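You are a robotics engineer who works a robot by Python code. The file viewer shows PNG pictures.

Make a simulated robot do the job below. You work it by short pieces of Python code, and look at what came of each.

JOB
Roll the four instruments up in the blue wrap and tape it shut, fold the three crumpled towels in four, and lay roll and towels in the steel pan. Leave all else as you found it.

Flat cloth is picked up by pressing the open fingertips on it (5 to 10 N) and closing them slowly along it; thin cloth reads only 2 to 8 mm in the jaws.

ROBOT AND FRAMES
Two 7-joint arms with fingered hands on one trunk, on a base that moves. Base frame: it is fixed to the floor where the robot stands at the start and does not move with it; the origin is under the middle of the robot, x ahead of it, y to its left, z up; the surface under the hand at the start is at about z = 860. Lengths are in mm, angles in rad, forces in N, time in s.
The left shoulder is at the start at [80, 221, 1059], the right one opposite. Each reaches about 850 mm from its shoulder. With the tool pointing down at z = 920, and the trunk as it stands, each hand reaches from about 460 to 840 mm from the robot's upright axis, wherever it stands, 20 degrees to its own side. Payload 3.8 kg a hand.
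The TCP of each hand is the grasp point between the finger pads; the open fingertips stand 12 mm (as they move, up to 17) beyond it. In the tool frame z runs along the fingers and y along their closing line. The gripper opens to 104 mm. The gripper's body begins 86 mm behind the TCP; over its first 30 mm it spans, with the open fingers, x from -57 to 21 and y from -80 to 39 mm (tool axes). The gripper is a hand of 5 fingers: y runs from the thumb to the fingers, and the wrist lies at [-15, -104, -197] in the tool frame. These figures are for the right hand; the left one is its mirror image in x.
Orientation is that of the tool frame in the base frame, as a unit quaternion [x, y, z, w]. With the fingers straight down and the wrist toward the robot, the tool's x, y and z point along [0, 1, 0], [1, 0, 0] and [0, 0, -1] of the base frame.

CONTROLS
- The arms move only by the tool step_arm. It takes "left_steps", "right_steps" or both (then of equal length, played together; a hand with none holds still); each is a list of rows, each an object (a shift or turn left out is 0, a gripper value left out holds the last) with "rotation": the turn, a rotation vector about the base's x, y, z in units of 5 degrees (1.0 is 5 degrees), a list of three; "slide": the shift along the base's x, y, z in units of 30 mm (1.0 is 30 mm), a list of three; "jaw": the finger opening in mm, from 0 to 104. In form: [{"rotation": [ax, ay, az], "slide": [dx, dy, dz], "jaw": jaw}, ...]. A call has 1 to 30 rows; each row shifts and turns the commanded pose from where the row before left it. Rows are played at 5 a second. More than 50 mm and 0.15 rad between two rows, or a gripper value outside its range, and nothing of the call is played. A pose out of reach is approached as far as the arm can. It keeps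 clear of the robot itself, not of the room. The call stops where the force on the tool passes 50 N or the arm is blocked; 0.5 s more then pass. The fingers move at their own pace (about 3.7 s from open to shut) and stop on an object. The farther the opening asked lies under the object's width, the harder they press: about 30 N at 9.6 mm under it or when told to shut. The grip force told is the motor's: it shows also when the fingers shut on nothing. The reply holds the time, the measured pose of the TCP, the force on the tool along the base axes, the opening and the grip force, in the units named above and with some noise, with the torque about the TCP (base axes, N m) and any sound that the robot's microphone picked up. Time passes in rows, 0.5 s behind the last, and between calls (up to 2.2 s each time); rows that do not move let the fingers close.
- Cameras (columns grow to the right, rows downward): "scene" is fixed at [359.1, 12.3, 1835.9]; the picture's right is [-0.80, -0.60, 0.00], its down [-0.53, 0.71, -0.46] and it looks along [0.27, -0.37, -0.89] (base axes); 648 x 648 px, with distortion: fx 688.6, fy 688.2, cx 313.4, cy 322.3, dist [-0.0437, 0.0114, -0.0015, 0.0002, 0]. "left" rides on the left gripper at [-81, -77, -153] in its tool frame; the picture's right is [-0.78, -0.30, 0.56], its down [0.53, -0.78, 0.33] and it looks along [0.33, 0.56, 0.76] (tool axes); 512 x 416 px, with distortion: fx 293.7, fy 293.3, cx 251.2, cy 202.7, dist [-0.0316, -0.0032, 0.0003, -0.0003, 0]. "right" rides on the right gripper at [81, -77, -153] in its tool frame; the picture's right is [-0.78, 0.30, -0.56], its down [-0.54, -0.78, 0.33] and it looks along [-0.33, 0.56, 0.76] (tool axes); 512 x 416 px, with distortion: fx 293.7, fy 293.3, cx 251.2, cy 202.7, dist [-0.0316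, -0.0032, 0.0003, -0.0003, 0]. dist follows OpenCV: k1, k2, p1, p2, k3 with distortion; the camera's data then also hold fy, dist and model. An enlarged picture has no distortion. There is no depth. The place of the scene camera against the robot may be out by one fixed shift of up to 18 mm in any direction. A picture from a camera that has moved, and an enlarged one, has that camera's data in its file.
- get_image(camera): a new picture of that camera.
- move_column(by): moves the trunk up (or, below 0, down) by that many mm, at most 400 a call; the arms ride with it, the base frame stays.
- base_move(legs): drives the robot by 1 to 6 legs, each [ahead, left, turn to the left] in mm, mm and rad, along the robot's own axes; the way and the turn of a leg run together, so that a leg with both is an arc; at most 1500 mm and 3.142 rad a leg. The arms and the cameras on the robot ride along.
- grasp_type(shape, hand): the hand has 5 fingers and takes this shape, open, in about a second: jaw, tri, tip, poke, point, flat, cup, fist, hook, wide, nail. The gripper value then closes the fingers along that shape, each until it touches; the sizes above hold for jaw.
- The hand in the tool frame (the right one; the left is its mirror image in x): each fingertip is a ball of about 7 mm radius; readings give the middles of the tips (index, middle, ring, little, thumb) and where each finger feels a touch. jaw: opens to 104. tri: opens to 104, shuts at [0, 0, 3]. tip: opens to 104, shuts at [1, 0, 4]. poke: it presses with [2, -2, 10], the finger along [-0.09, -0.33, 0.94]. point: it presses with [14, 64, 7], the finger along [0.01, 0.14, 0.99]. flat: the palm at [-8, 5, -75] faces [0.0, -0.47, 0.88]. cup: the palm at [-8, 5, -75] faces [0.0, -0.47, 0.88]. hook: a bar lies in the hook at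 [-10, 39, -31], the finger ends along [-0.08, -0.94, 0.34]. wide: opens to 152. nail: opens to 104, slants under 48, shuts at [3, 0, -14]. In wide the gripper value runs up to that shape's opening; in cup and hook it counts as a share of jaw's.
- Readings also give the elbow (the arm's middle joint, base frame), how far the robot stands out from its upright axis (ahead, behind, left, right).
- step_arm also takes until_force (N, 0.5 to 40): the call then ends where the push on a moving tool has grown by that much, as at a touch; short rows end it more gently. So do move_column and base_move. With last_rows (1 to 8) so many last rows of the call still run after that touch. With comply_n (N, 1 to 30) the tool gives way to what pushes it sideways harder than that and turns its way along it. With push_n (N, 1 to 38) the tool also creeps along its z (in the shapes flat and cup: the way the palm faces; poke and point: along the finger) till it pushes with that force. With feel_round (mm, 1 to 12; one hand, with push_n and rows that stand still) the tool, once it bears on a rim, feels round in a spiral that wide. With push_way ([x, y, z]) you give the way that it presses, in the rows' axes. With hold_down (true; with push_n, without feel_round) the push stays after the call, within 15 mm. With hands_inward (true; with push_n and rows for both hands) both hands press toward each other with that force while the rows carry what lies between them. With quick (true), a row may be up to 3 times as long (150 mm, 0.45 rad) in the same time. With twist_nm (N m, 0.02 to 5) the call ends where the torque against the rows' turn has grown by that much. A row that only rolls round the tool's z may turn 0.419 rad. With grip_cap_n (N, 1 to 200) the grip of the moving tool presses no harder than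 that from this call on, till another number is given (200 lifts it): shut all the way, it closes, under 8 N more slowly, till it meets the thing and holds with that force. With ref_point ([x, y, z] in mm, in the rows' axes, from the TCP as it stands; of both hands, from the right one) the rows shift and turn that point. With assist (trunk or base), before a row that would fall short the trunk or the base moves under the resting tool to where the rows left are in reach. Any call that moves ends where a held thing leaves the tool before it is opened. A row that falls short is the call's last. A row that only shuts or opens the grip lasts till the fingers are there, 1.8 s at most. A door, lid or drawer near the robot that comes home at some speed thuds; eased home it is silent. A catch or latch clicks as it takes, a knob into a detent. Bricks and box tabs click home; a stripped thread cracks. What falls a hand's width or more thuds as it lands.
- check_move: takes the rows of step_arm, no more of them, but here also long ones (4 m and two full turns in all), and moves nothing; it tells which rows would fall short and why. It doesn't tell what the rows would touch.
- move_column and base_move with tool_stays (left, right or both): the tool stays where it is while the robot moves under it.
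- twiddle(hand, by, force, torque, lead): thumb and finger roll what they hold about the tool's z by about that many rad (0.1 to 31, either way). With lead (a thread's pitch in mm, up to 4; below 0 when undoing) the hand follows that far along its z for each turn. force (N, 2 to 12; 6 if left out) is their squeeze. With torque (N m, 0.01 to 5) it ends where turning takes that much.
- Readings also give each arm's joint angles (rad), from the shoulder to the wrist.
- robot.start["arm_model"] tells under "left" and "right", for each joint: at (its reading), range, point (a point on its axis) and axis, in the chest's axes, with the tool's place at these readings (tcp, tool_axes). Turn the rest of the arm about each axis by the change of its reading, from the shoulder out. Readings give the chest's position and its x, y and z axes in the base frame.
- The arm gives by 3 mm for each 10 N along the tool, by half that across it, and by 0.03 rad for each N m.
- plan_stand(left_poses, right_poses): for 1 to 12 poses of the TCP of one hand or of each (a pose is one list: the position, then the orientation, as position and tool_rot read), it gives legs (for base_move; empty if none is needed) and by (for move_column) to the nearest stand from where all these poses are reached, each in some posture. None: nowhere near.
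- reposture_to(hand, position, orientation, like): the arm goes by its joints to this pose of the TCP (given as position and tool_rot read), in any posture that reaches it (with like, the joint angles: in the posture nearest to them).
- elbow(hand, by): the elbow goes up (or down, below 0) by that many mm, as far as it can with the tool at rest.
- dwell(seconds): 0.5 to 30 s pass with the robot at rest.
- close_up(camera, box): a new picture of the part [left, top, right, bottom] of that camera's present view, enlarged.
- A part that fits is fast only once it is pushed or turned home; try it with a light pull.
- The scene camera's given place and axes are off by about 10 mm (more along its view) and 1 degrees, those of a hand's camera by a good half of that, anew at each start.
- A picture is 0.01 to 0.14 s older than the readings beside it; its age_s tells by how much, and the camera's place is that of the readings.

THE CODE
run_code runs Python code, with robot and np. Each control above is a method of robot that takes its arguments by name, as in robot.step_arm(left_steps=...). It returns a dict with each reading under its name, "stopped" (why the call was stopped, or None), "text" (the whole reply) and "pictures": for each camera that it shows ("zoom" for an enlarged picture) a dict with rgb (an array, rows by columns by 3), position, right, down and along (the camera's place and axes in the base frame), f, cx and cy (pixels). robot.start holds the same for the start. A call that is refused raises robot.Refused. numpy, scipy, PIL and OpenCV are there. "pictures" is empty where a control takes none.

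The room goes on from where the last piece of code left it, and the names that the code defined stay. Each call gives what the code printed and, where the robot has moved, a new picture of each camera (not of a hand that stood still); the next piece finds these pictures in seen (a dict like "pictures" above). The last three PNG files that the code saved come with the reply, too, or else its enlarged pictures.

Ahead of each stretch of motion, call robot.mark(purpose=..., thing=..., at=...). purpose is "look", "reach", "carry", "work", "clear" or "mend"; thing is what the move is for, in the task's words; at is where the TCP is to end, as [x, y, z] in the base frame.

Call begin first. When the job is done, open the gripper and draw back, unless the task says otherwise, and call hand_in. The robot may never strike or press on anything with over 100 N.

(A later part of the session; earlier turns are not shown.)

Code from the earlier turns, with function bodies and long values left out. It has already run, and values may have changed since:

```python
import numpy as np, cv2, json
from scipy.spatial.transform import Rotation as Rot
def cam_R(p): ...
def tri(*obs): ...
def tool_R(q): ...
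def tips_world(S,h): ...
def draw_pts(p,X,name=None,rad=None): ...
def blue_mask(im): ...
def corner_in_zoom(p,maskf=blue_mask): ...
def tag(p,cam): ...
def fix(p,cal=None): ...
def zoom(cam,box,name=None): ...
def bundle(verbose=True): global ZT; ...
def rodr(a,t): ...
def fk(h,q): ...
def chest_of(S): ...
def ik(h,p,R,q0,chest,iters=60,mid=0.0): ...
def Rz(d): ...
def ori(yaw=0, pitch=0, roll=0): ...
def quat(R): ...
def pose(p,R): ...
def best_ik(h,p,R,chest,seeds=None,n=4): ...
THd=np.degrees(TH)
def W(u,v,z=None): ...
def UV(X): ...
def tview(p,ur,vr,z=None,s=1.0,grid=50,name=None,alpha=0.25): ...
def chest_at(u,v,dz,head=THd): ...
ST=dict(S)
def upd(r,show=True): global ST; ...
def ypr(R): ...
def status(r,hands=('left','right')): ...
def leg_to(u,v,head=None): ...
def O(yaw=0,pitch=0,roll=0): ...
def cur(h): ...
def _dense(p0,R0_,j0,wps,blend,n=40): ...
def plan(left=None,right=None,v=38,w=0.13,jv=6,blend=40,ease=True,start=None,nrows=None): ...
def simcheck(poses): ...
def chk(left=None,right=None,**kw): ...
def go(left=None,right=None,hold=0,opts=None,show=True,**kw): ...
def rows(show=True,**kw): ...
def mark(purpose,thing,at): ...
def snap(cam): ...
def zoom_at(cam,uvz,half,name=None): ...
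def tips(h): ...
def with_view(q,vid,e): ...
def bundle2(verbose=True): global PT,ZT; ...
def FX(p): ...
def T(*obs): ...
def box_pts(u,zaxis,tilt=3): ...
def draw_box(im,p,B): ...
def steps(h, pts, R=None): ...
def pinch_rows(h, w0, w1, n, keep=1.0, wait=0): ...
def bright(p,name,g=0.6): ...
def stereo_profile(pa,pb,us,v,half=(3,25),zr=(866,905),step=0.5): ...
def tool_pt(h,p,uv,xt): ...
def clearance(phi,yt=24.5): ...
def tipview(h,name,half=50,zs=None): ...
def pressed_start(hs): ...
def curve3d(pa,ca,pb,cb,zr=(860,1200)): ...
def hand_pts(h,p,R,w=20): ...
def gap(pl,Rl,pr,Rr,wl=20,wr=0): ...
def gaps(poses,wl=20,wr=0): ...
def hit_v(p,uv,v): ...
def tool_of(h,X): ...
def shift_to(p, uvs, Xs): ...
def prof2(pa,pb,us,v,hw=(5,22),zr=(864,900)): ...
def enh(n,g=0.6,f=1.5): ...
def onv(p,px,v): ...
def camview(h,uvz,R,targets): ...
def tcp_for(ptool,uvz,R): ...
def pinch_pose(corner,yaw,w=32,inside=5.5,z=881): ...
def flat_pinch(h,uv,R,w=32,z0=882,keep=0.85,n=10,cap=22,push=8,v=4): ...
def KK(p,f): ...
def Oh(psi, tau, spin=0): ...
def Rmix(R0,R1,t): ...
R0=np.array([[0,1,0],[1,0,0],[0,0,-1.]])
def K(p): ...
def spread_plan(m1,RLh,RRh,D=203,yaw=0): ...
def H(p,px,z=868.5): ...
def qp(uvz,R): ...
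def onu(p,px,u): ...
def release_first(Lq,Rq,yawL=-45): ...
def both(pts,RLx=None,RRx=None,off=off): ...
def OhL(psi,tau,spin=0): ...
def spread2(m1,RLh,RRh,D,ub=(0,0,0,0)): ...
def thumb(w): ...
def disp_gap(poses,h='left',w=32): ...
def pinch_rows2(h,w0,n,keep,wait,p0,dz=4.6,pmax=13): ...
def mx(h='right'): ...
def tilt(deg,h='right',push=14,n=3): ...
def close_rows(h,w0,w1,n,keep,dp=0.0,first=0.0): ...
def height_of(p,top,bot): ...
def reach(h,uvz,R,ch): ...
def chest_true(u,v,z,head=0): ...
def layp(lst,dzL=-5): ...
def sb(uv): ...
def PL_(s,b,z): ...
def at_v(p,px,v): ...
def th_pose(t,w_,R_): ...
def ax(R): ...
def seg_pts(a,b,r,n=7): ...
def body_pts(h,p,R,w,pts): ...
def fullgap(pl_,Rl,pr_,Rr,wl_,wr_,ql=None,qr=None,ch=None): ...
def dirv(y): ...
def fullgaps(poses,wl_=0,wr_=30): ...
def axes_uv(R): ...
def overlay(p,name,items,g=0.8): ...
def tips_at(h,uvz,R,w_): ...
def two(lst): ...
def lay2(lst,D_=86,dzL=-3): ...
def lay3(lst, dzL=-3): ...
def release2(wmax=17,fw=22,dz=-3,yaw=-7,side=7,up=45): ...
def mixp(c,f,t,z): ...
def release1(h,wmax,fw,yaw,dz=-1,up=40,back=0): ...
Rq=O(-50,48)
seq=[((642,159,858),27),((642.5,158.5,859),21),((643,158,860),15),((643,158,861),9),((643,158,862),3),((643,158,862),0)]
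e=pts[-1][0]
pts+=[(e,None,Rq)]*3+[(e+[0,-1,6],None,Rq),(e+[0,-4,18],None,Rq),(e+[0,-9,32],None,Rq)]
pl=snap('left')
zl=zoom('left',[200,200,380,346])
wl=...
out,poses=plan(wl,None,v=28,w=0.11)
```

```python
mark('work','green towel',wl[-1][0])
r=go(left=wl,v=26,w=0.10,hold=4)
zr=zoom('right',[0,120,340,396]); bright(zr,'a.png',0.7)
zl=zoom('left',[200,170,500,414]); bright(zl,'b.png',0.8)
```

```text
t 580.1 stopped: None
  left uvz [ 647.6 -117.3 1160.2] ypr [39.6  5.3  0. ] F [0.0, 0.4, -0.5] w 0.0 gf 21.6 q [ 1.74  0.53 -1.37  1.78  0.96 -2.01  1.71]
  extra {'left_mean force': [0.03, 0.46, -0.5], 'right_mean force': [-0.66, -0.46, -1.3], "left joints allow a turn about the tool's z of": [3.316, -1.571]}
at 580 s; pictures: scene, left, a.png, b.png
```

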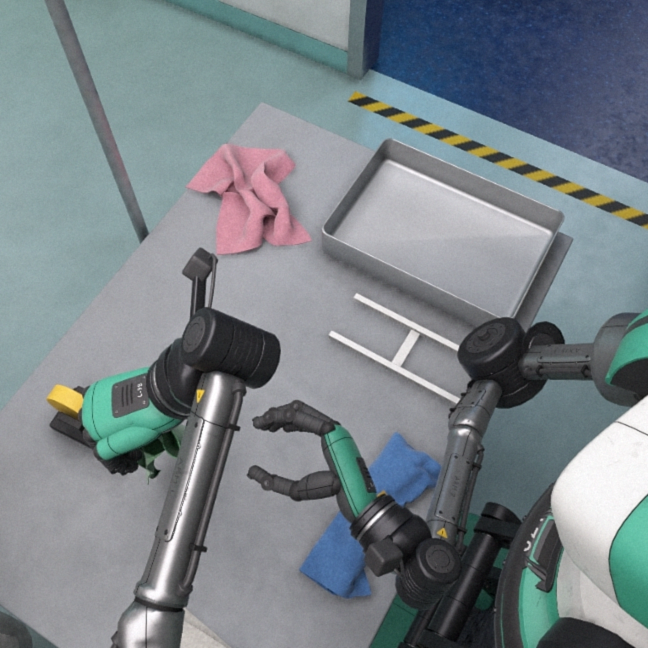

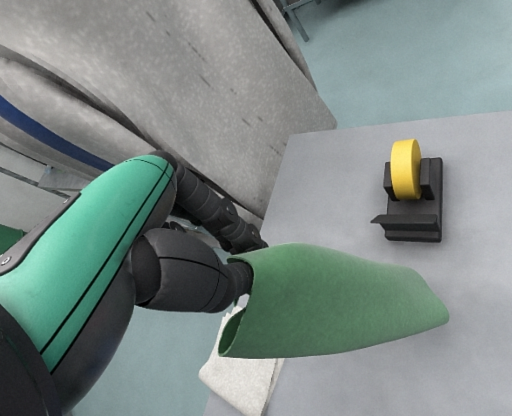

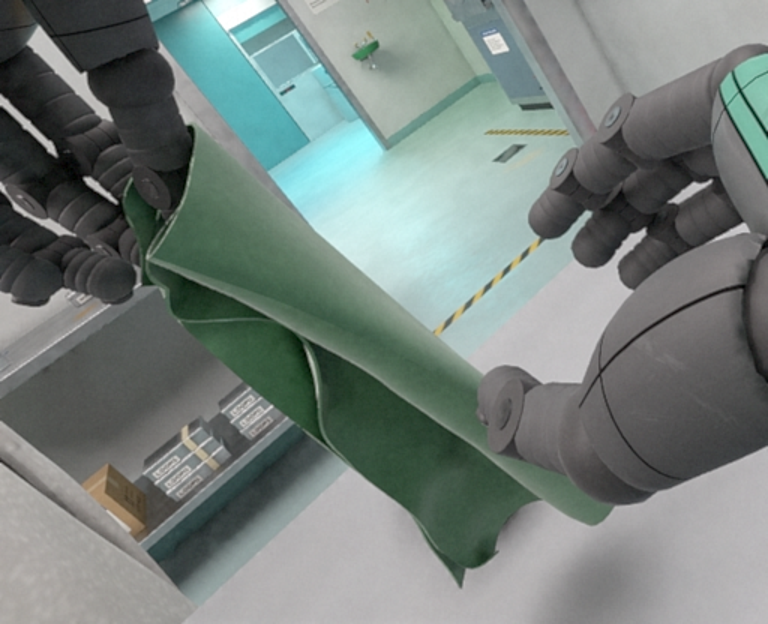

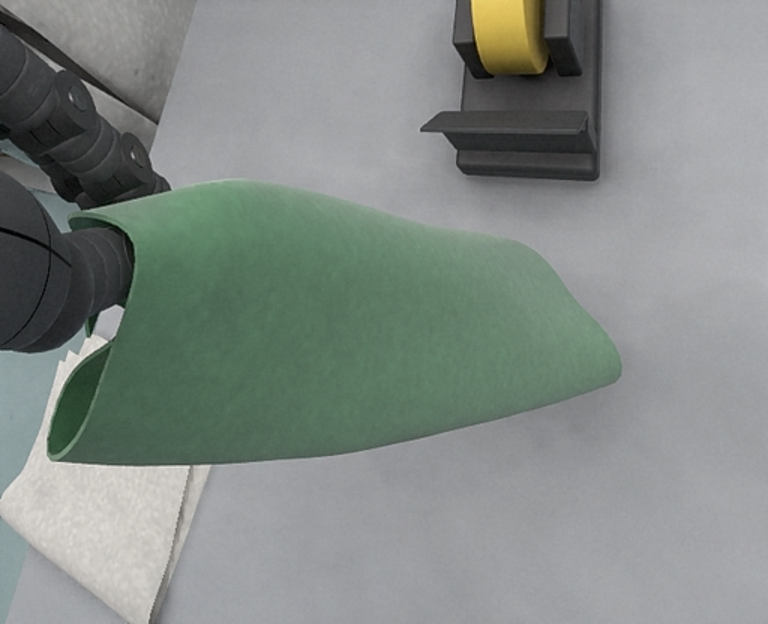

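```python
zr=zoom('right',[20,150,200,296]); bright(zr,'a.png',0.55)
zl=zoom('left',[200,230,370,368]); bright(zl,'b.png',0.7)
zs=zoom('scene',[95,400,205,510]); bright(zs,'c.png',0.6)
```

```text
at 581 s; pictures: a.png, b.png, c.png
```

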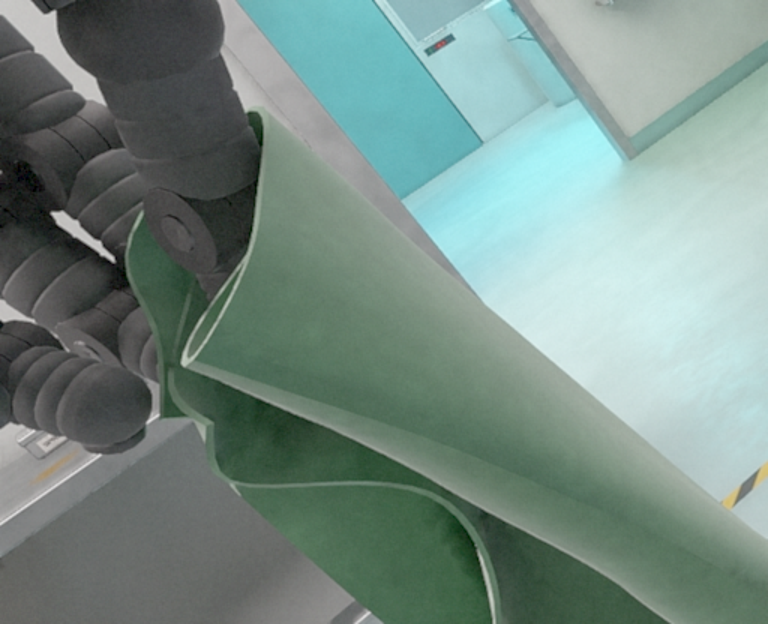

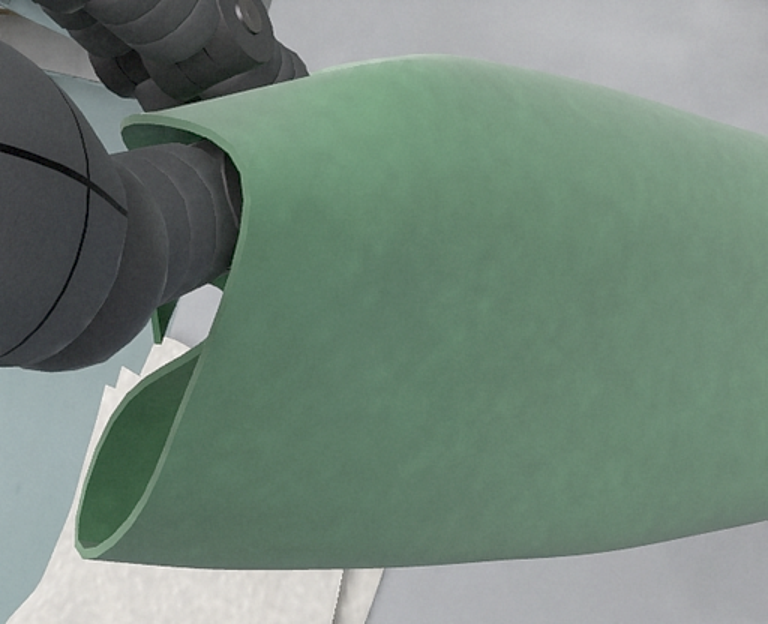

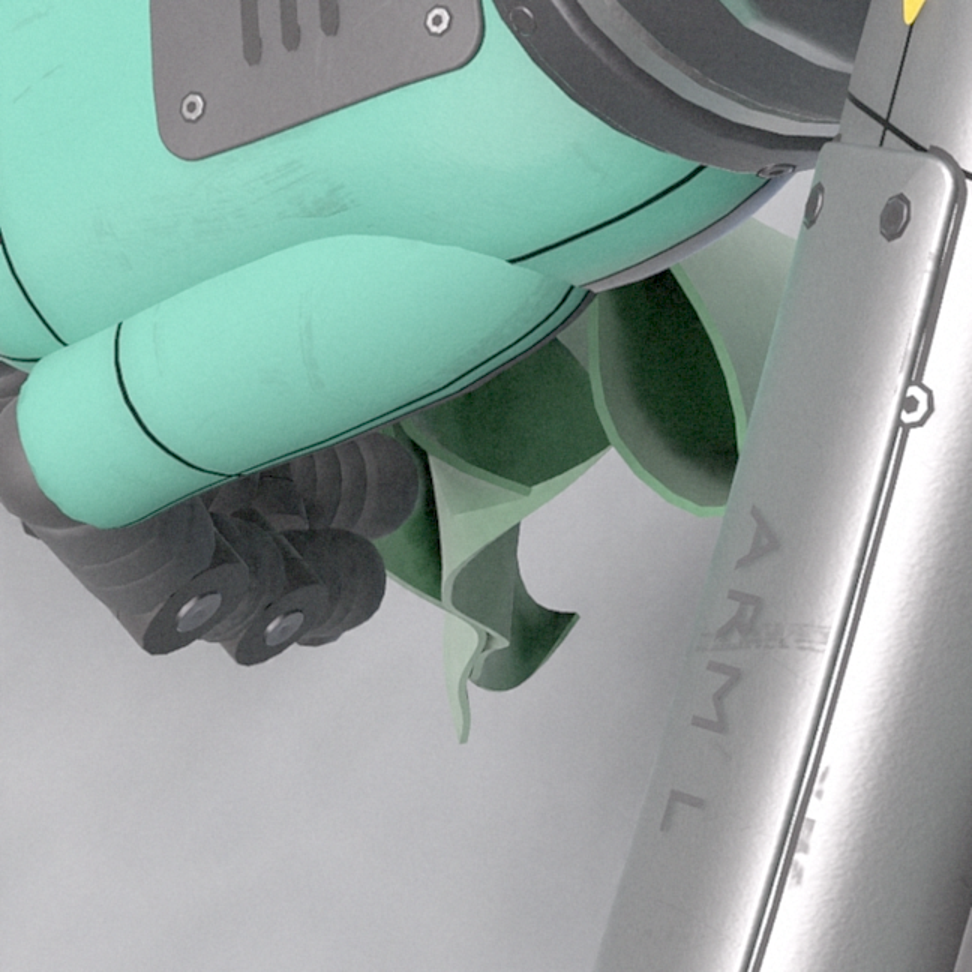

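```python
print('L+R',T((zl,K((85,555))),(zr,K((186,364)))),'L+S',T((zl,K((85,555))),(zs,K((712,513)))),'R+S',T((zr,K((186,364))),(zs,K((712,513)))))
print('upper',curve3d(zl,[K(p) for p in [(130,522),(165,460),(195,380),(222,310),(243,230),(240,165)]],zr,[K(p) for p in [(186,364),(215,325),(243,270),(258,210),(266,150),(264,110)]],(1080,1220)))
print('fold',curve3d(zl,[K(p) for p in [(100,560),(170,567),(250,569),(350,568),(500,561),(650,545)]],zr,[K(p) for p in [(186,366),(260,398),(340,433),(420,473),(500,518),(600,570),(670,622)]],(950,1200)))
print('lower',curve3d(zl,[K(p) for p in [(80,500),(105,430),(150,378),(200,348)]],zs,[K(p) for p in [(712,513),(665,495),(615,440),(597,370),(595,295)]],(1080,1220)))
print(tips('left'))
```

```text
L+R (array([ 588.5, -113.6, 1163. ]), array([3., 3.])) L+S (array([ 589.7, -114.5, 1160.7]), array([1.5, 1.5])) R+S (array([ 589.3, -112.2, 1165. ]), array([1., 1.]))
upper [[ 600.4 -139.  1183.     3.3]
 [ 607.7 -140.3 1182.    11.2]
 [ 616.8 -140.6 1181.5   13.4]
 [ 625.  -140.6 1180.5   15.5]
 [ 634.4 -140.  1180.5   13.2]
 [ 641.6 -137.8 1182.     2. ]]
fold [[ 587.7 -114.8 1156.5    1.3]
 [ 588.6 -118.7 1146.     0.6]
 [ 590.3 -122.9 1133.     0.5]
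 [ 593.  -128.  1114.5    0.7]
 [ 598.  -135.8 1081.     0.4]
 [ 607.8 -152.5 1061.5   61.1]]
lower [[ 594.5 -112.8 1162.     0.1]
 [ 604.2 -114.5 1163.5    1.1]
 [ 613.3 -123.3 1168.5    0.3]
 [ 618.7 -126.6 1164.5    8.4]]
[[ 654.3 -118.6 1155.4]
 [ 648.4 -109.8 1154.6]
 [ 630.4  -96.5 1160.5]
 [ 620.5  -84.5 1172.3]
 [ 640.6 -122.7 1155.4]]
at 581 s; pictures: none, as the robot has not moved
```

```python
for pos,ypr in [((648,-118,1150),(20,5,35)),((648,-100,1150),(10,10,40)),((650,-100,1150),(0,10,45)),((660,-100,1150),(25,15,40)),((640,-80,1150),(30,15,35)),((660,-100,1150),(10,20,50))]:
    wl=[(pos,O(*ypr),None)]; out,poses=plan(wl,None,w=0.1); g,m=fullgaps(poses,0,40)
    print(pos,ypr,min(g),m,robot.check_move(**out)['text'].split('\n')[0][:200])
```

```text
(648, -118, 1150) (20, 5, 35) 83 [0.13, 0.33] every row is in reach
(648, -100, 1150) (10, 10, 40) 75 [0.13, 0.32] every row is in reach
(650, -100, 1150) (0, 10, 45) 48 [0.13, 0.32] every row is in reach
(660, -100, 1150) (25, 15, 40) 81 [0.13, 0.32] every row is in reach
(640, -80, 1150) (30, 15, 35) 82 [0.13, 0.33] every row is in reach
(660, -100, 1150) (10, 20, 50) 64 [0.13, 0.32] every row is in reach
at 581 s; pictures: scene
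```

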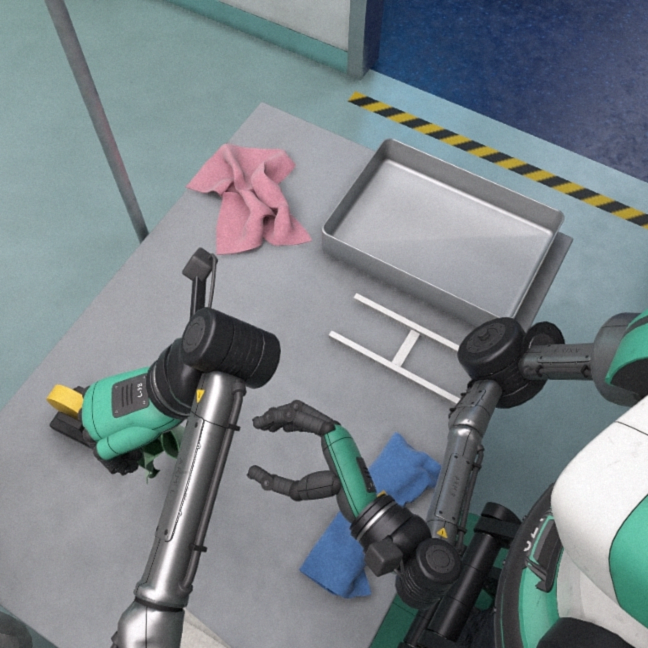

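```python
wl=[((660,-110,1152),O(22,10,44),None)]; chk(wl,None,w=0.1)
r=go(left=wl,w=0.09,hold=4)
zr=zoom('right',[0,120,340,396]); bright(zr,'a.png',0.7)
zl=zoom('left',[200,120,500,364]); bright(zl,'b.png',0.8)
zs=zoom_at('scene',(620,-130,1100),110); bright(zs,'c.png',0.6)
```

```text
sim left err 0.0 margin 0.06 q [ 2.18  0.09 -2.11  1.43  1.31 -1.88  1.27] elbow [ 417.   -8. 1373.]
 rows 9
every row is in reach
left fingertips at the last pose, as now bent (base frame): [[673.0, -51.0, 1145.0], [668.0, -43.0, 1153.0], [656.0, -37.0, 1171.0], [653.0, -35.0, 1191.0], [659.0, -54.0, 1148.0]]
t 584.1 stopped: None
Traceback (most recent call last):
  File "code342", line 3, in <module>
    r=go(left=wl,w=0.09,hold=4)
  File "code13", line 62, in go
    if show: status(r,[h for h in poses])
             ~~~~~~^^^^^^^^^^^^^^^^^^^^^^
  File "code12", line 20, in status
    print(' ',h,'uvz',UV(r[h+'_position']).round(1),'ypr',ypr(tool_R(r[h+'_tool_rot'])).round(1),'F',r[h+'_wrist_force'],'w',r[h+'_grip_width'],'gf',r[h+'_grip_force'],'q',np.round(r[h+'_joint angles'],2))
                                                          ~~~^^^^^^^^^^^^^^^^^^^^^^^^^^
TypeError: 'tuple' object is not callable
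at 584 s; pictures: scene, left
```

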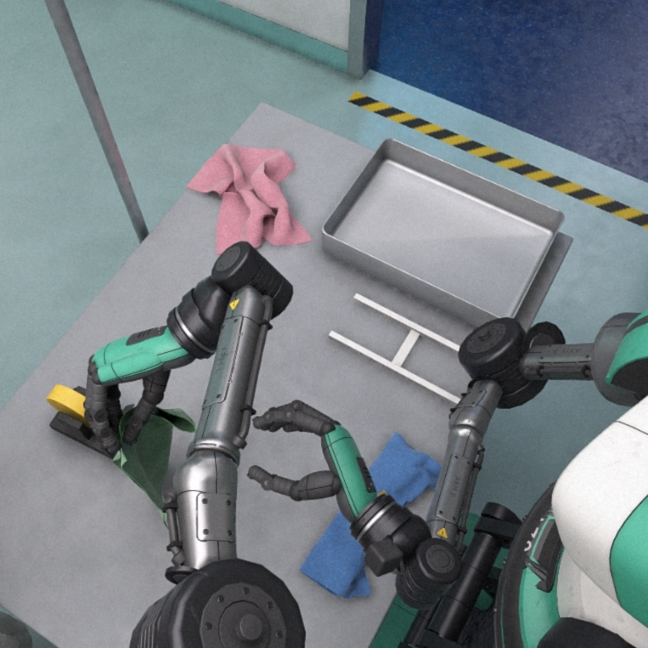

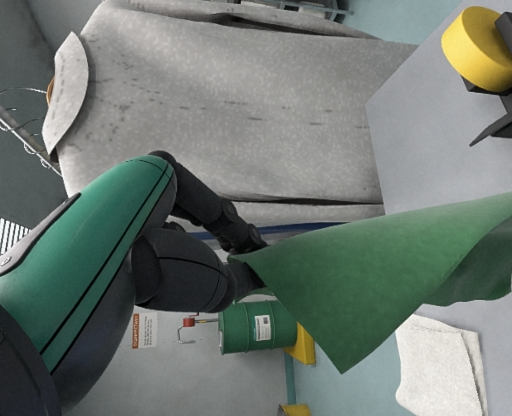

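```python
def ypr(R):
    e=Rot.from_matrix(R@R0.T).as_euler('ZYX',degrees=True); return np.array([e[0]-THd,-e[1],e[2]])
print(UV(cur('left')[0]),ypr(cur('left')[1]),ST['left_joint angles'],ypr(cur('right')[1]))
zr=zoom('right',[0,120,340,396]); bright(zr,'a.png',0.7)
zl=zoom('left',[210,171,512,416]); bright(zl,'b.png',0.8)
zs=zoom('scene',[100,380,240,520]); bright(zs,'c.png',0.6)
```

```text
[ 661.12605955 -110.55850662 1151.9       ] [22.28135875  9.88305922 43.84399684] [2.08, 0.136, -1.986, 1.424, 1.182, -1.969, 1.234] [-66.42865705  14.83404506  74.81384232]
at 585 s; pictures: a.png, b.png, c.png
```

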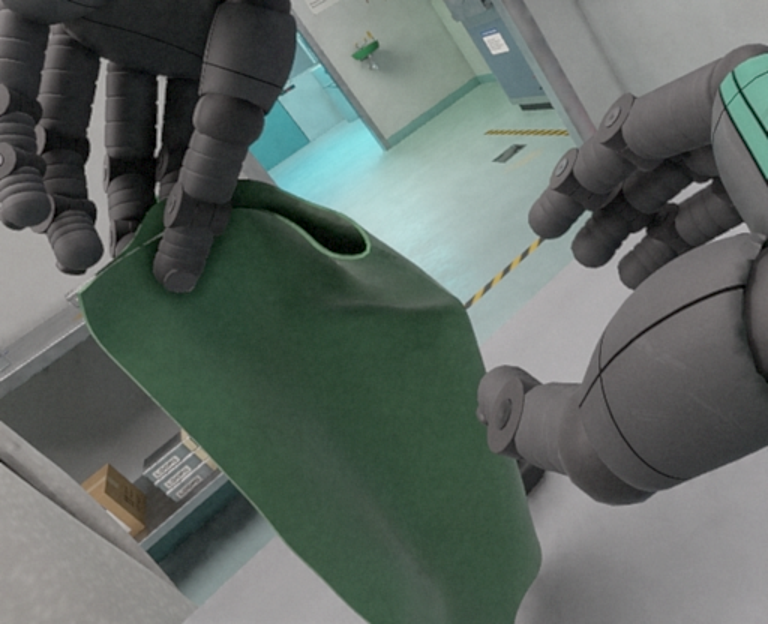

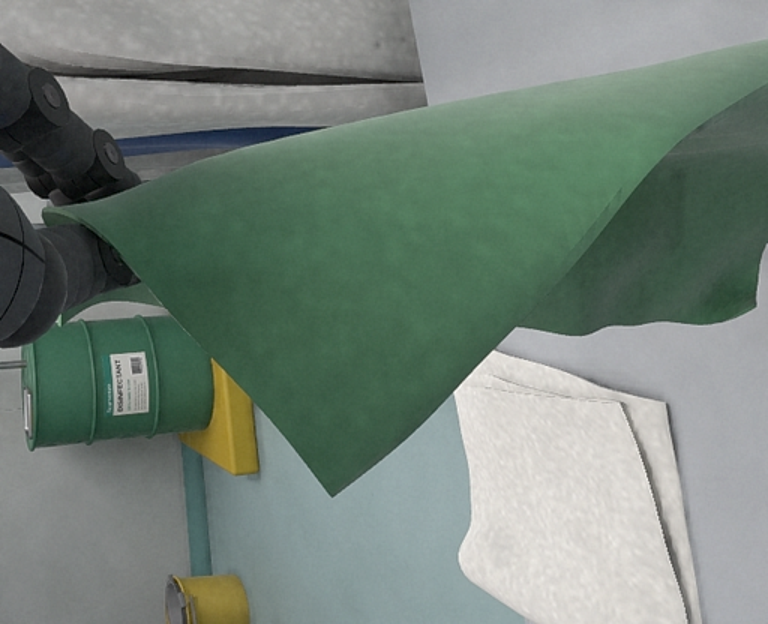

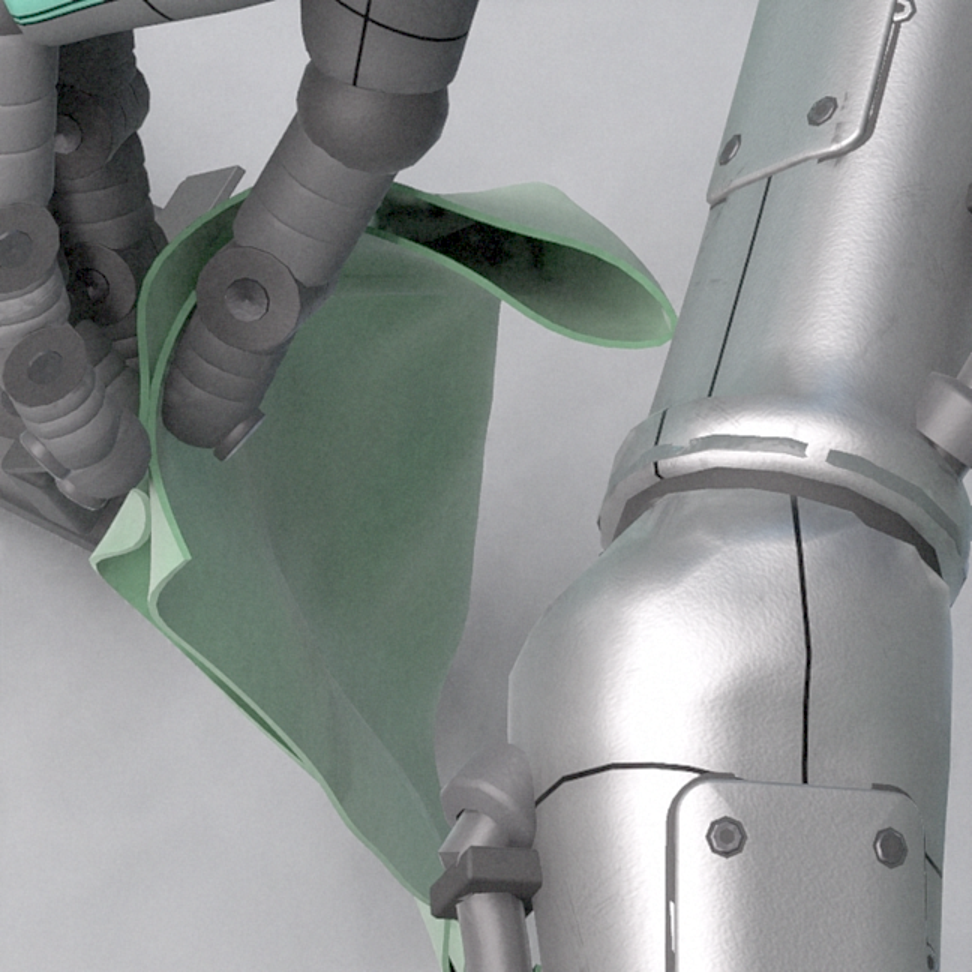

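```python
print('L+R',T((zl,K((333,497))),(zr,K((364,253)))),'L+S',T((zl,K((333,497))),(zs,K((678,335)))),'R+S',T((zr,K((364,253))),(zs,K((678,335)))))
up_s=[K(p) for p in [(678,335),(660,295),(615,260),(530,228),(430,197),(395,185)]]
lo_s=[K(p) for p in [(678,335),(630,347),(560,333),(500,292),(430,254),(370,230)]]
print('upper',curve3d(zl,[K(p) for p in [(305,462),(270,418),(230,375),(190,335),(150,288)]],zs,up_s,(1050,1200)))
print('lower',curve3d(zr,[K(p) for p in [(345,257),(320,243),(295,225),(270,212)]],zs,lo_s,(1050,1200)))
print('fold',curve3d(zl,[K(p) for p in [(370,470),(410,437),(460,388),(515,328),(575,262)]],zs,[K(p) for p in [(678,335),(660,290),(620,245),(580,208),(555,184),(520,184)]],(1000,1200)))
print('foldR',curve3d(zl,[K(p) for p in [(370,470),(410,437),(460,388),(515,328),(575,262)]],zr,[K(p) for p in [(366,250),(400,265),(440,290),(465,305),(485,360),(520,470)]],(1000,1200)))
```

```text
L+R (array([ 603.6, -157.2, 1122.1]), array([2.2, 2.2])) L+S (array([ 603.6, -159.4, 1121. ]), array([0.2, 0.2])) R+S (array([ 602.6, -157.3, 1124.7]), array([1.3, 1.3]))
upper [[ 610.5 -162.  1127.     1.6]
 [ 618.6 -161.9 1133.     1.9]
 [ 626.2 -158.9 1139.     2. ]
 [ 633.6 -154.6 1145.     1.6]
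 [ 642.9 -150.6 1151.5    1.3]]
lower [[ 615.3 -150.7 1124.     0.4]
 [ 650.3 -148.  1125.5    0.1]
 [ 649.4 -145.2 1137.5    0.4]
 [ 644.7 -141.4 1148.     7.7]]
fold [[ 607.9 -162.  1114.     0.6]
 [ 613.6 -165.8 1107.     0.9]
 [ 622.  -169.8 1097.5    0.3]
 [ 632.2 -173.9 1086.5    0.3]
 [ 643.7 -178.1 1074.     0.9]]
foldR [[ 607.9 -162.  1114.     0.4]
 [ 613.3 -164.3 1106.     0.7]
 [ 621.6 -167.7 1096.     0.1]
 [ 632.  -171.5 1084.5    0.6]
 [ 643.7 -175.1 1071.     0.3]]
at 585 s; pictures: none, as the robot has not moved
```

```python
def unit(v): v=np.array(v,float); return v/np.linalg.norm(v)
FC=np.array([603.4,-158,1122.]); es=unit([28.6,7,19]); ef=unit([18.6,-10.7,-25]); ef=unit(ef-es*(ef@es)); nn=np.cross(es,ef)
def cand(lst,dep=(16,16)):
    for psi,tau,sp in lst:
        Rr=Oh(psi,tau,sp); x_,y_,z_=axes_uv(Rr); GP=FC+dep[0]*es+dep[1]*ef-3.5*z_
        out,poses=plan(None,[(GP-z_*30,Rr,None),(GP,Rr,None)],w=0.11)
        print((psi,tau,sp),'ymis',round(np.degrees(np.arccos(-y_@nn))),'z out',round(np.degrees(np.arcsin(z_@nn))),'z from fold',round(np.degrees(np.arctan2(z_@es,z_@ef))),fullgap(*cur('left'),W(*GP),Rr,0,36)[:3],robot.check_move(**out)['text'].split('\n')[0][:120])
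cand([(10,20,-22),(5,20,-25),(0,20,-28),(5,28,-28),(12,28,-22),(0,12,-25)])
```

```text
(10, 20, -22) ymis 18 z out 18 z from fold 39 (22, np.float64(0.1), np.float64(0.24)) every row is in reach
(5, 20, -25) ymis 14 z out 13 z from fold 38 (20, np.float64(0.1), np.float64(0.21)) every row is in reach
(0, 20, -28) ymis 11 z out 9 z from fold 36 (18, np.float64(0.1), np.float64(0.18)) every row is in reach
(5, 28, -28) ymis 19 z out 16 z from fold 30 (13, np.float64(0.1), np.float64(0.16)) every row is in reach
(12, 28, -22) ymis 23 z out 22 z from fold 32 (18, np.float64(0.1), np.float64(0.2)) every row is in reach
(0, 12, -25) ymis 7 z out 6 z from fold 44 (25, np.float64(0.1), np.float64(0.2)) every row is in reach
at 585 s; pictures: scene
```

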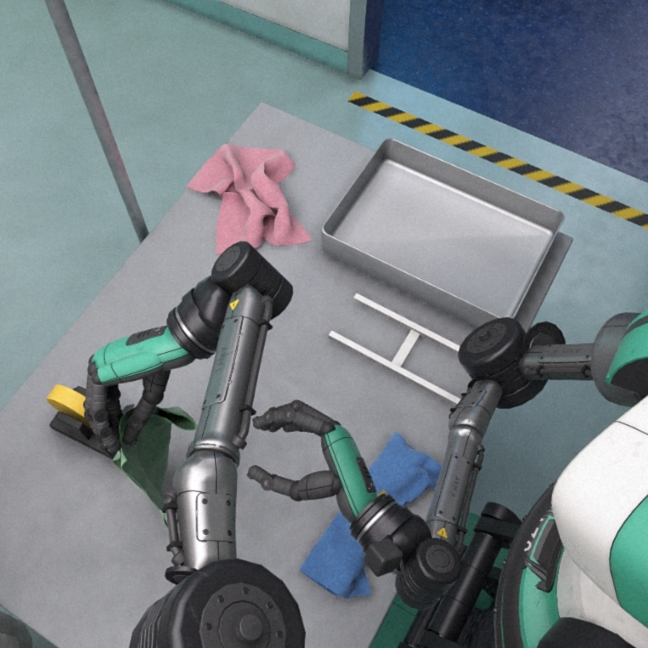

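```python
Rg=Oh(4,17,-23); xg,yg,zg=axes_uv(Rg); zin=unit(zg-nn*(zg@nn))
GP=FC+14*es+15*ef-3.5*zg
wr=[(GP-zin*50+[0,-3,-3],Oh(8,16,-20),None),(GP-zin*26,Rg,None)]
out,poses=plan(None,wr,w=0.11); print(fullgaps(poses,0,40),GP.round(1))
mark('reach','green towel',GP)
r=go(right=wr,v=22,w=0.11,hold=2)
zr=zoom('right',[90,170,330,365]); zl=zoom('left',[250,236,472,416]); zs=zoom('scene',[140,385,230,475])
items=[(tips('right'),(255,0,0)),(tips_at('right',GP,Rg,39),(0,255,0)),(tips_at('right',GP,Rg,-14),(0,0,255)),(FC,(255,255,0))]
overlay(zr,'a.png',items,0.6); overlay(zl,'b.png',items); overlay(zs,'c.png',items,0.6)
```

```text
([84, 73, 52, 33, 27], [0.1, 0.11]) [ 620.1 -160.3 1119.4]
t 586.4 stopped: None
  right uvz [ 595.6 -156.5 1124.9] ypr [-78.3  21.7  71.2] F [-0.8, 0.0, -1.0] w 38.6 gf 0.1 q [ 0.76 -0.12 -1.26  1.75 -1.06 -2.    2.19]
  extra {'left_mean force': [-0.64, 0.29, -0.46], 'right_mean force': [-0.51, -0.15, -1.15], "right joints allow a turn about the tool's z of": [0.349, -6.283]}
at 586 s; pictures: scene, right, a.png, b.png, c.png
```

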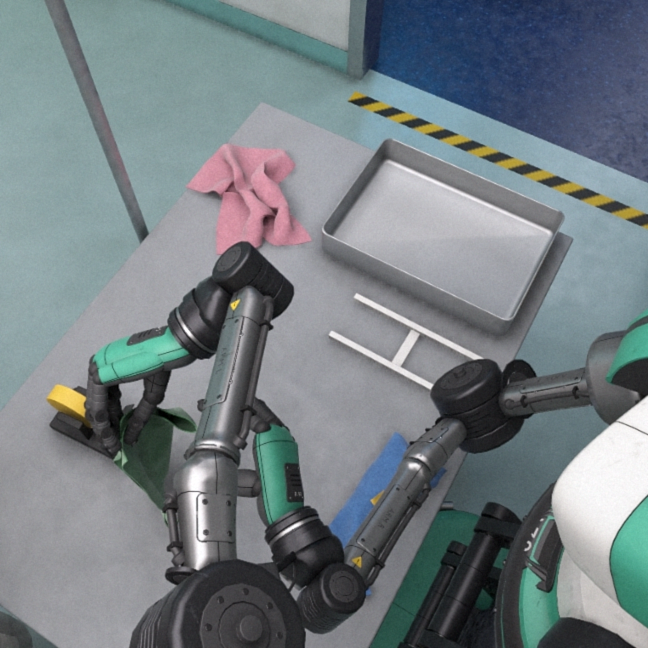

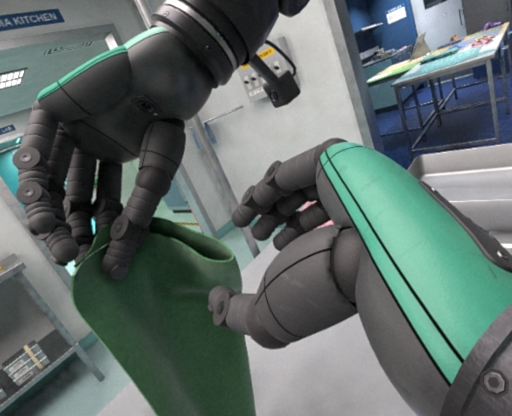

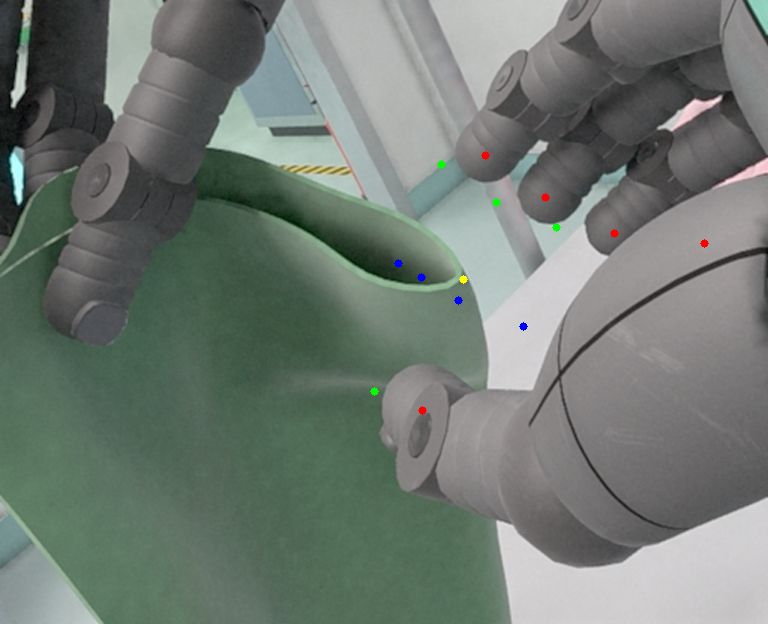

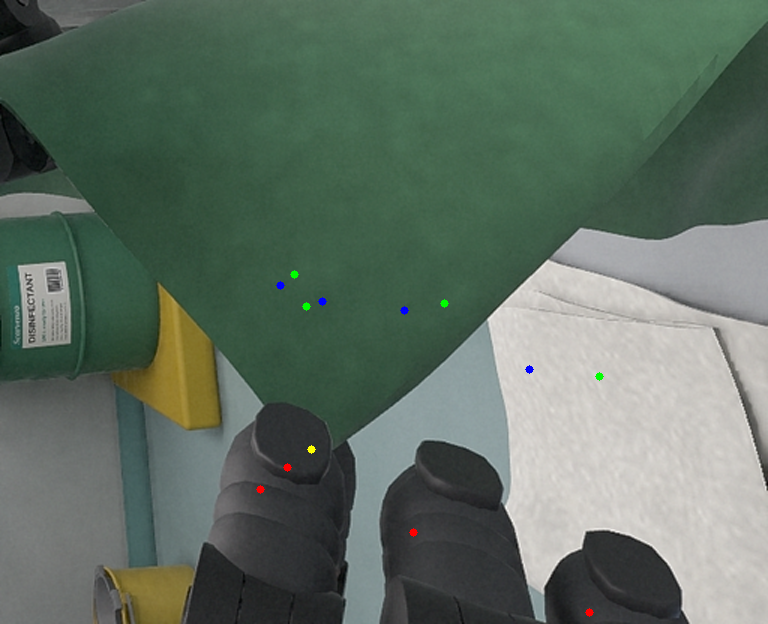

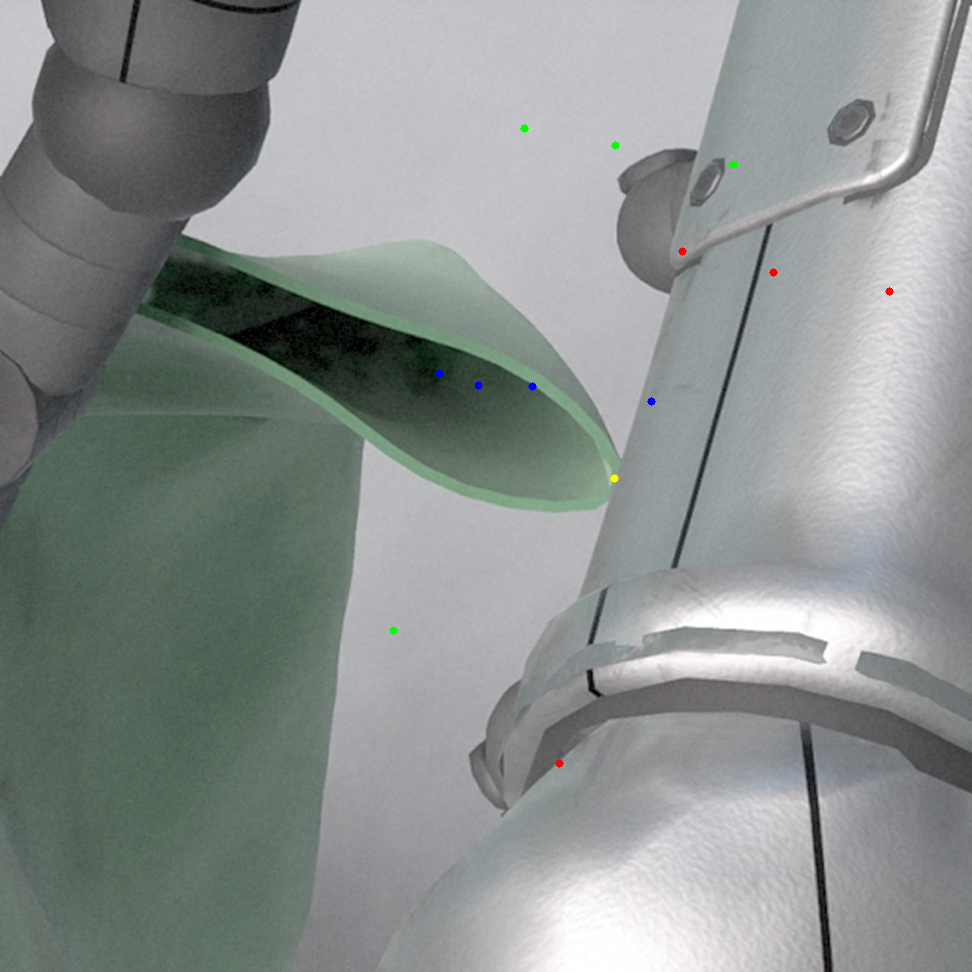

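```python
GP2=GP+1*es-1.5*ef-1*yg
p0=UV(cur('right')[0])
pts=[(p0+(GP2-p0)*t,w_) for t,w_ in [(0.25,None),(0.6,None),(0.9,34),(1.0,28)]]+[(GP2,w_) for w_ in [21,14,7,0,None,None,None,None]]
r=rows(right_steps=steps('right',pts),grip_cap_n=22)
zr=zoom('right',[90,170,330,365]); bright(zr,'a.png',0.6)
zs=zoom('scene',[110,385,220,495]); bright(zs,'b.png',0.6)
print(np.linalg.norm(cur('left')[0]-cur('right')[0]), UV(cur('left')[0])-UV(cur('right')[0]))
```

```text
t 590.4 stopped: None
  right uvz [ 619.7 -158.7 1120.9] ypr [-78.3  21.6  71.2] F [-0.6, 0.0, -1.0] w 4.3 gf 22.0 q [ 0.85 -0.08 -1.29  1.69 -0.93 -2.    2.27]
  extra {'left_mean force': [-0.57, 0.38, -0.59], 'right_mean force': [-0.69, 0.01, -1.04], "right joints allow a turn about the tool's z of": [0.349, -3.665]}
70.07410363322528 [40.59110523 47.97647524 31.        ]
at 591 s; pictures: scene, right, a.png, b.png
```

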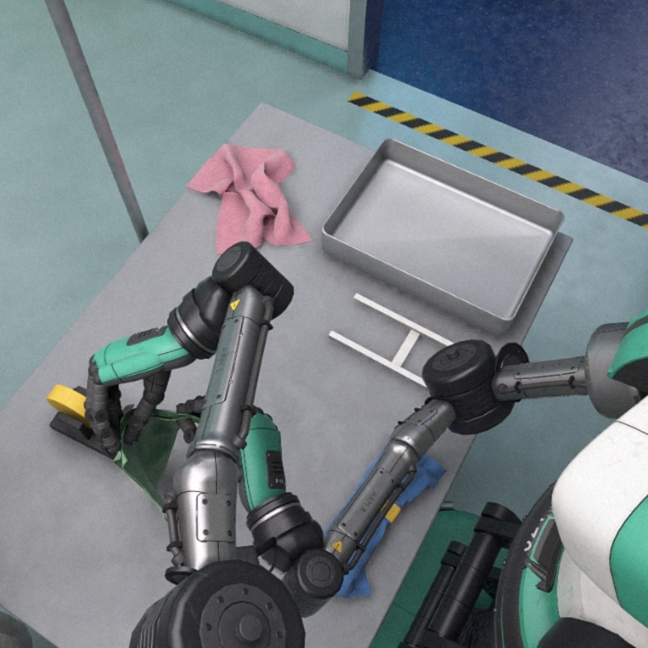

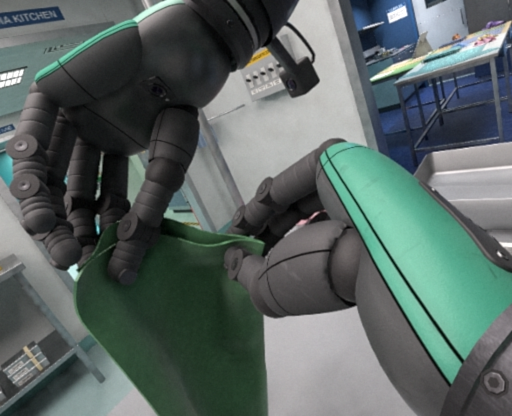

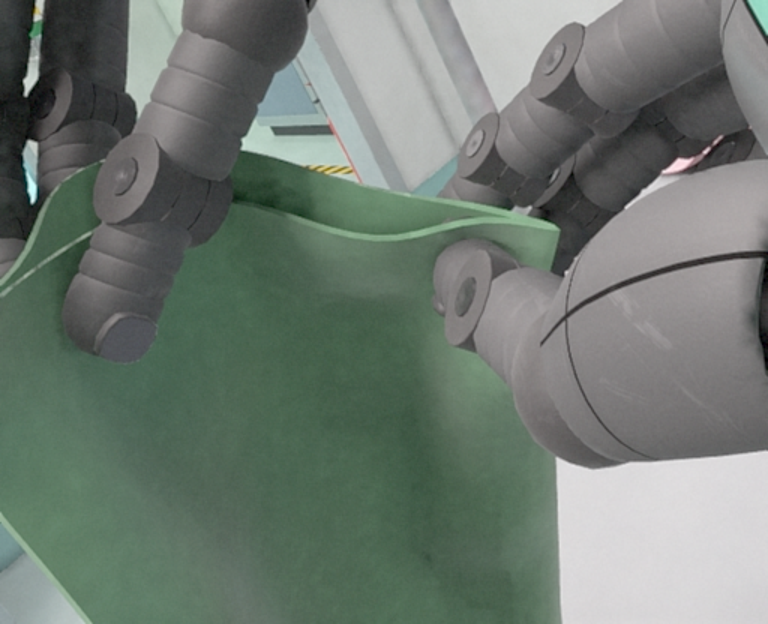

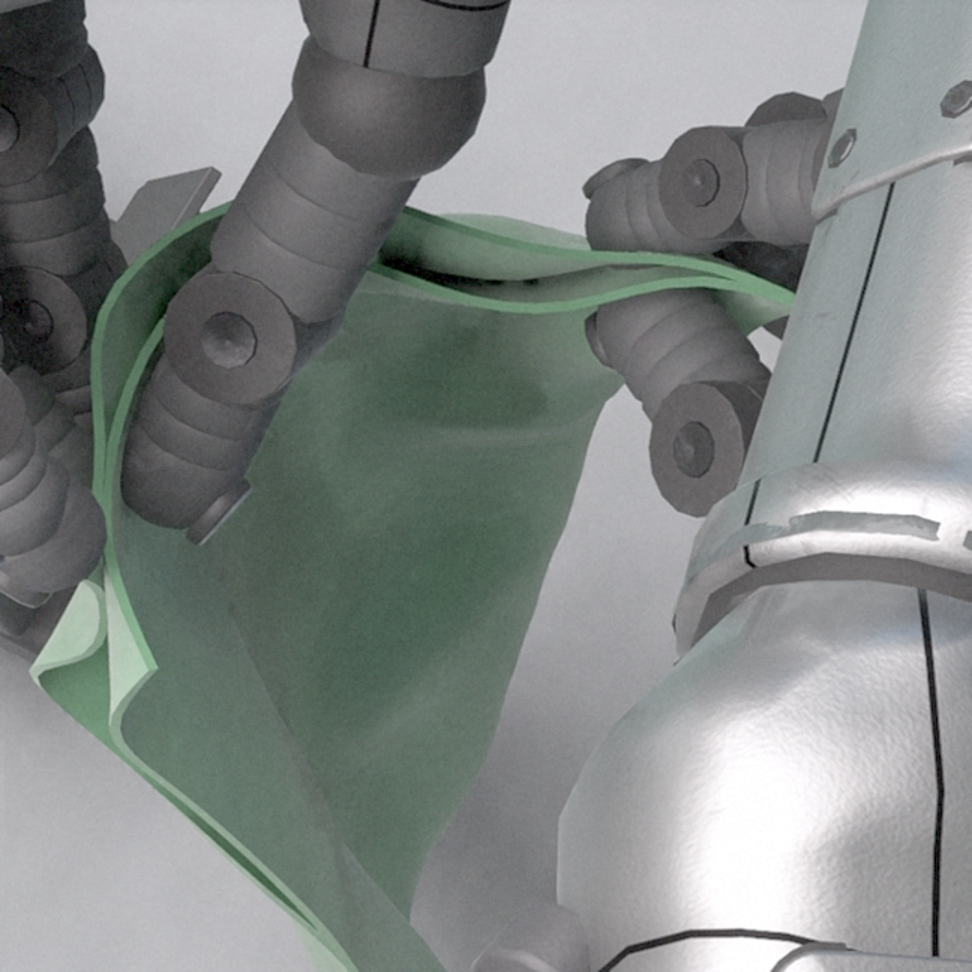

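```python
for rl,rr in [((-32,4,-4),(32,4,24)),((-34,4,-2),(30,4,28)),((-30,4,-6),(30,4,26))]:
    print(rl,rr,round(gap(W(500,38,950),O(*rl),W(500,-38,950),O(*rr),0,4)),round(gap(W(500,38,950),O(rl[0],-3,rl[2]),W(500,-38,950),O(rr[0],-3,rr[2]),0,4)))
RL2,RR2=O(-32,4,-4),O(32,4,25)
wl,wr=two([((634,-112,1139),(32,51,35),O(2,6,24),Oh(14,12,-18)),
           ((618,-60,1141),(20,58,36),O(-20,2,2),Oh(50,16,2)),
           ((598,20,1141),(8,68,22),O(-30,2,-6),Rmix(Oh(72,30,12),RR2,0.35)),
           ((578,96,1138),(0,75,0),RL2,RR2)])
out,poses=plan(wl,wr,w=0.105); print(fullgaps(poses,0,4)); chk(wl,wr,w=0.105)
print(np.linalg.norm(poses['left'][0]-poses['right'][0],axis=1).round(0))
```

```text
(-32, 4, -4) (32, 4, 24) 23 19
(-34, 4, -2) (30, 4, 28) 25 21
(-30, 4, -6) (30, 4, 26) 27 23
([23, 25, 30, 36, 39, 41, 43, 45, 46, 45, 39, 34, 41, 41, 41, 40, 40, 39, 39, 38, 38, 37, 37, 37, 34, 29, 25, 22], [0.1, 0.16])
 sim left err 0.0 margin 0.1 q [ 1.55  1.59 -1.22  1.87  1.9  -1.15 -0.27] elbow [ 181.  283. 1242.]
 sim right err 0.0 margin 0.12 q [ 1.49 -0.13 -1.2   1.32  1.04 -1.13  0.98] elbow [ 444. -387. 1203.]
 rows 27
every row is in reach
left fingertips at the last pose, as now bent (base frame): [[565.0, 176.0, 1134.0], [572.0, 186.0, 1132.0], [577.0, 208.0, 1136.0], [585.0, 222.0, 1147.0], [556.0, 187.0, 1134.0]]
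right fingertips at the last pose, as now bent (base frame): [[573.0, 119.0, 1139.0], [582.0, 106.0, 1132.0], [589.0, 90.0, 1126.0], [601.0, 77.0, 1132.0], [568.0, 107.0, 1139.0]]
[70. 70. 70. 70. 70. 70. 70. 70. 70. 70. 70. 70. 70. 70. 70. 71. 71. 71. 71. 72. 72. 72. 72. 73. 73. 74. 75. 75.]
at 591 s; pictures: scene
```

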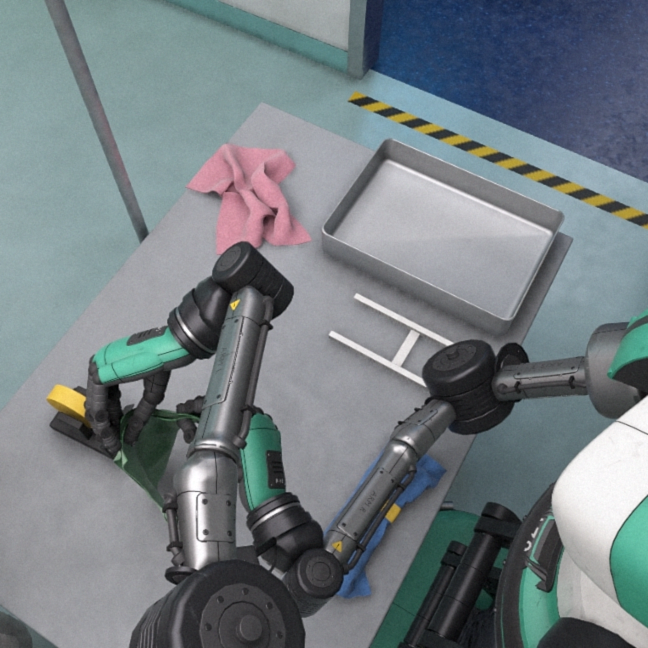

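```python
wl[-1]=(wl[-1][0]+[0,-6,2],wl[-1][1],None); wr[-1]=(wr[-1][0]+[0,-6,2],wr[-1][1],None)
mark('work','green towel',wl[-1][0])
r=go(left=wl,right=wr,w=0.105,hold=3)
zr=zoom('right',[50,120,370,380]); bright(zr,'a.png',0.8)
zl=zoom('left',[170,110,490,370]); bright(zl,'b.png',0.8)
zs=zoom('scene',[20,500,240,648]); bright(zs,'c.png',0.8)
```

```text
t 596.9 stopped: None
  left uvz [ 577.9  127.3 1139.8] ypr [-31.9   4.1  -3.9] F [0.7, -3.2, -0.2] w 0.0 gf 22.3 q [ 2.04  1.59 -1.7   1.89  1.89 -1.15 -0.25]
  right uvz [ 576.    53.4 1141. ] ypr [32.   4.1 25.3] F [-1.3, 2.8, -0.2] w 1.6 gf 21.9 q [ 1.52 -0.09 -1.24  1.35  1.09 -1.1   1.  ]
  extra {'left_mean force': [0.57, -2.99, -0.44], 'right_mean force': [-1.32, 2.96, -0.4], "left joints allow a turn about the tool's z of": [2.618, -3.316], "right joints allow a turn about the tool's z of": [0.873, -1.396]}
at 597 s; pictures: scene, right, left, a.png, b.png, c.png
```

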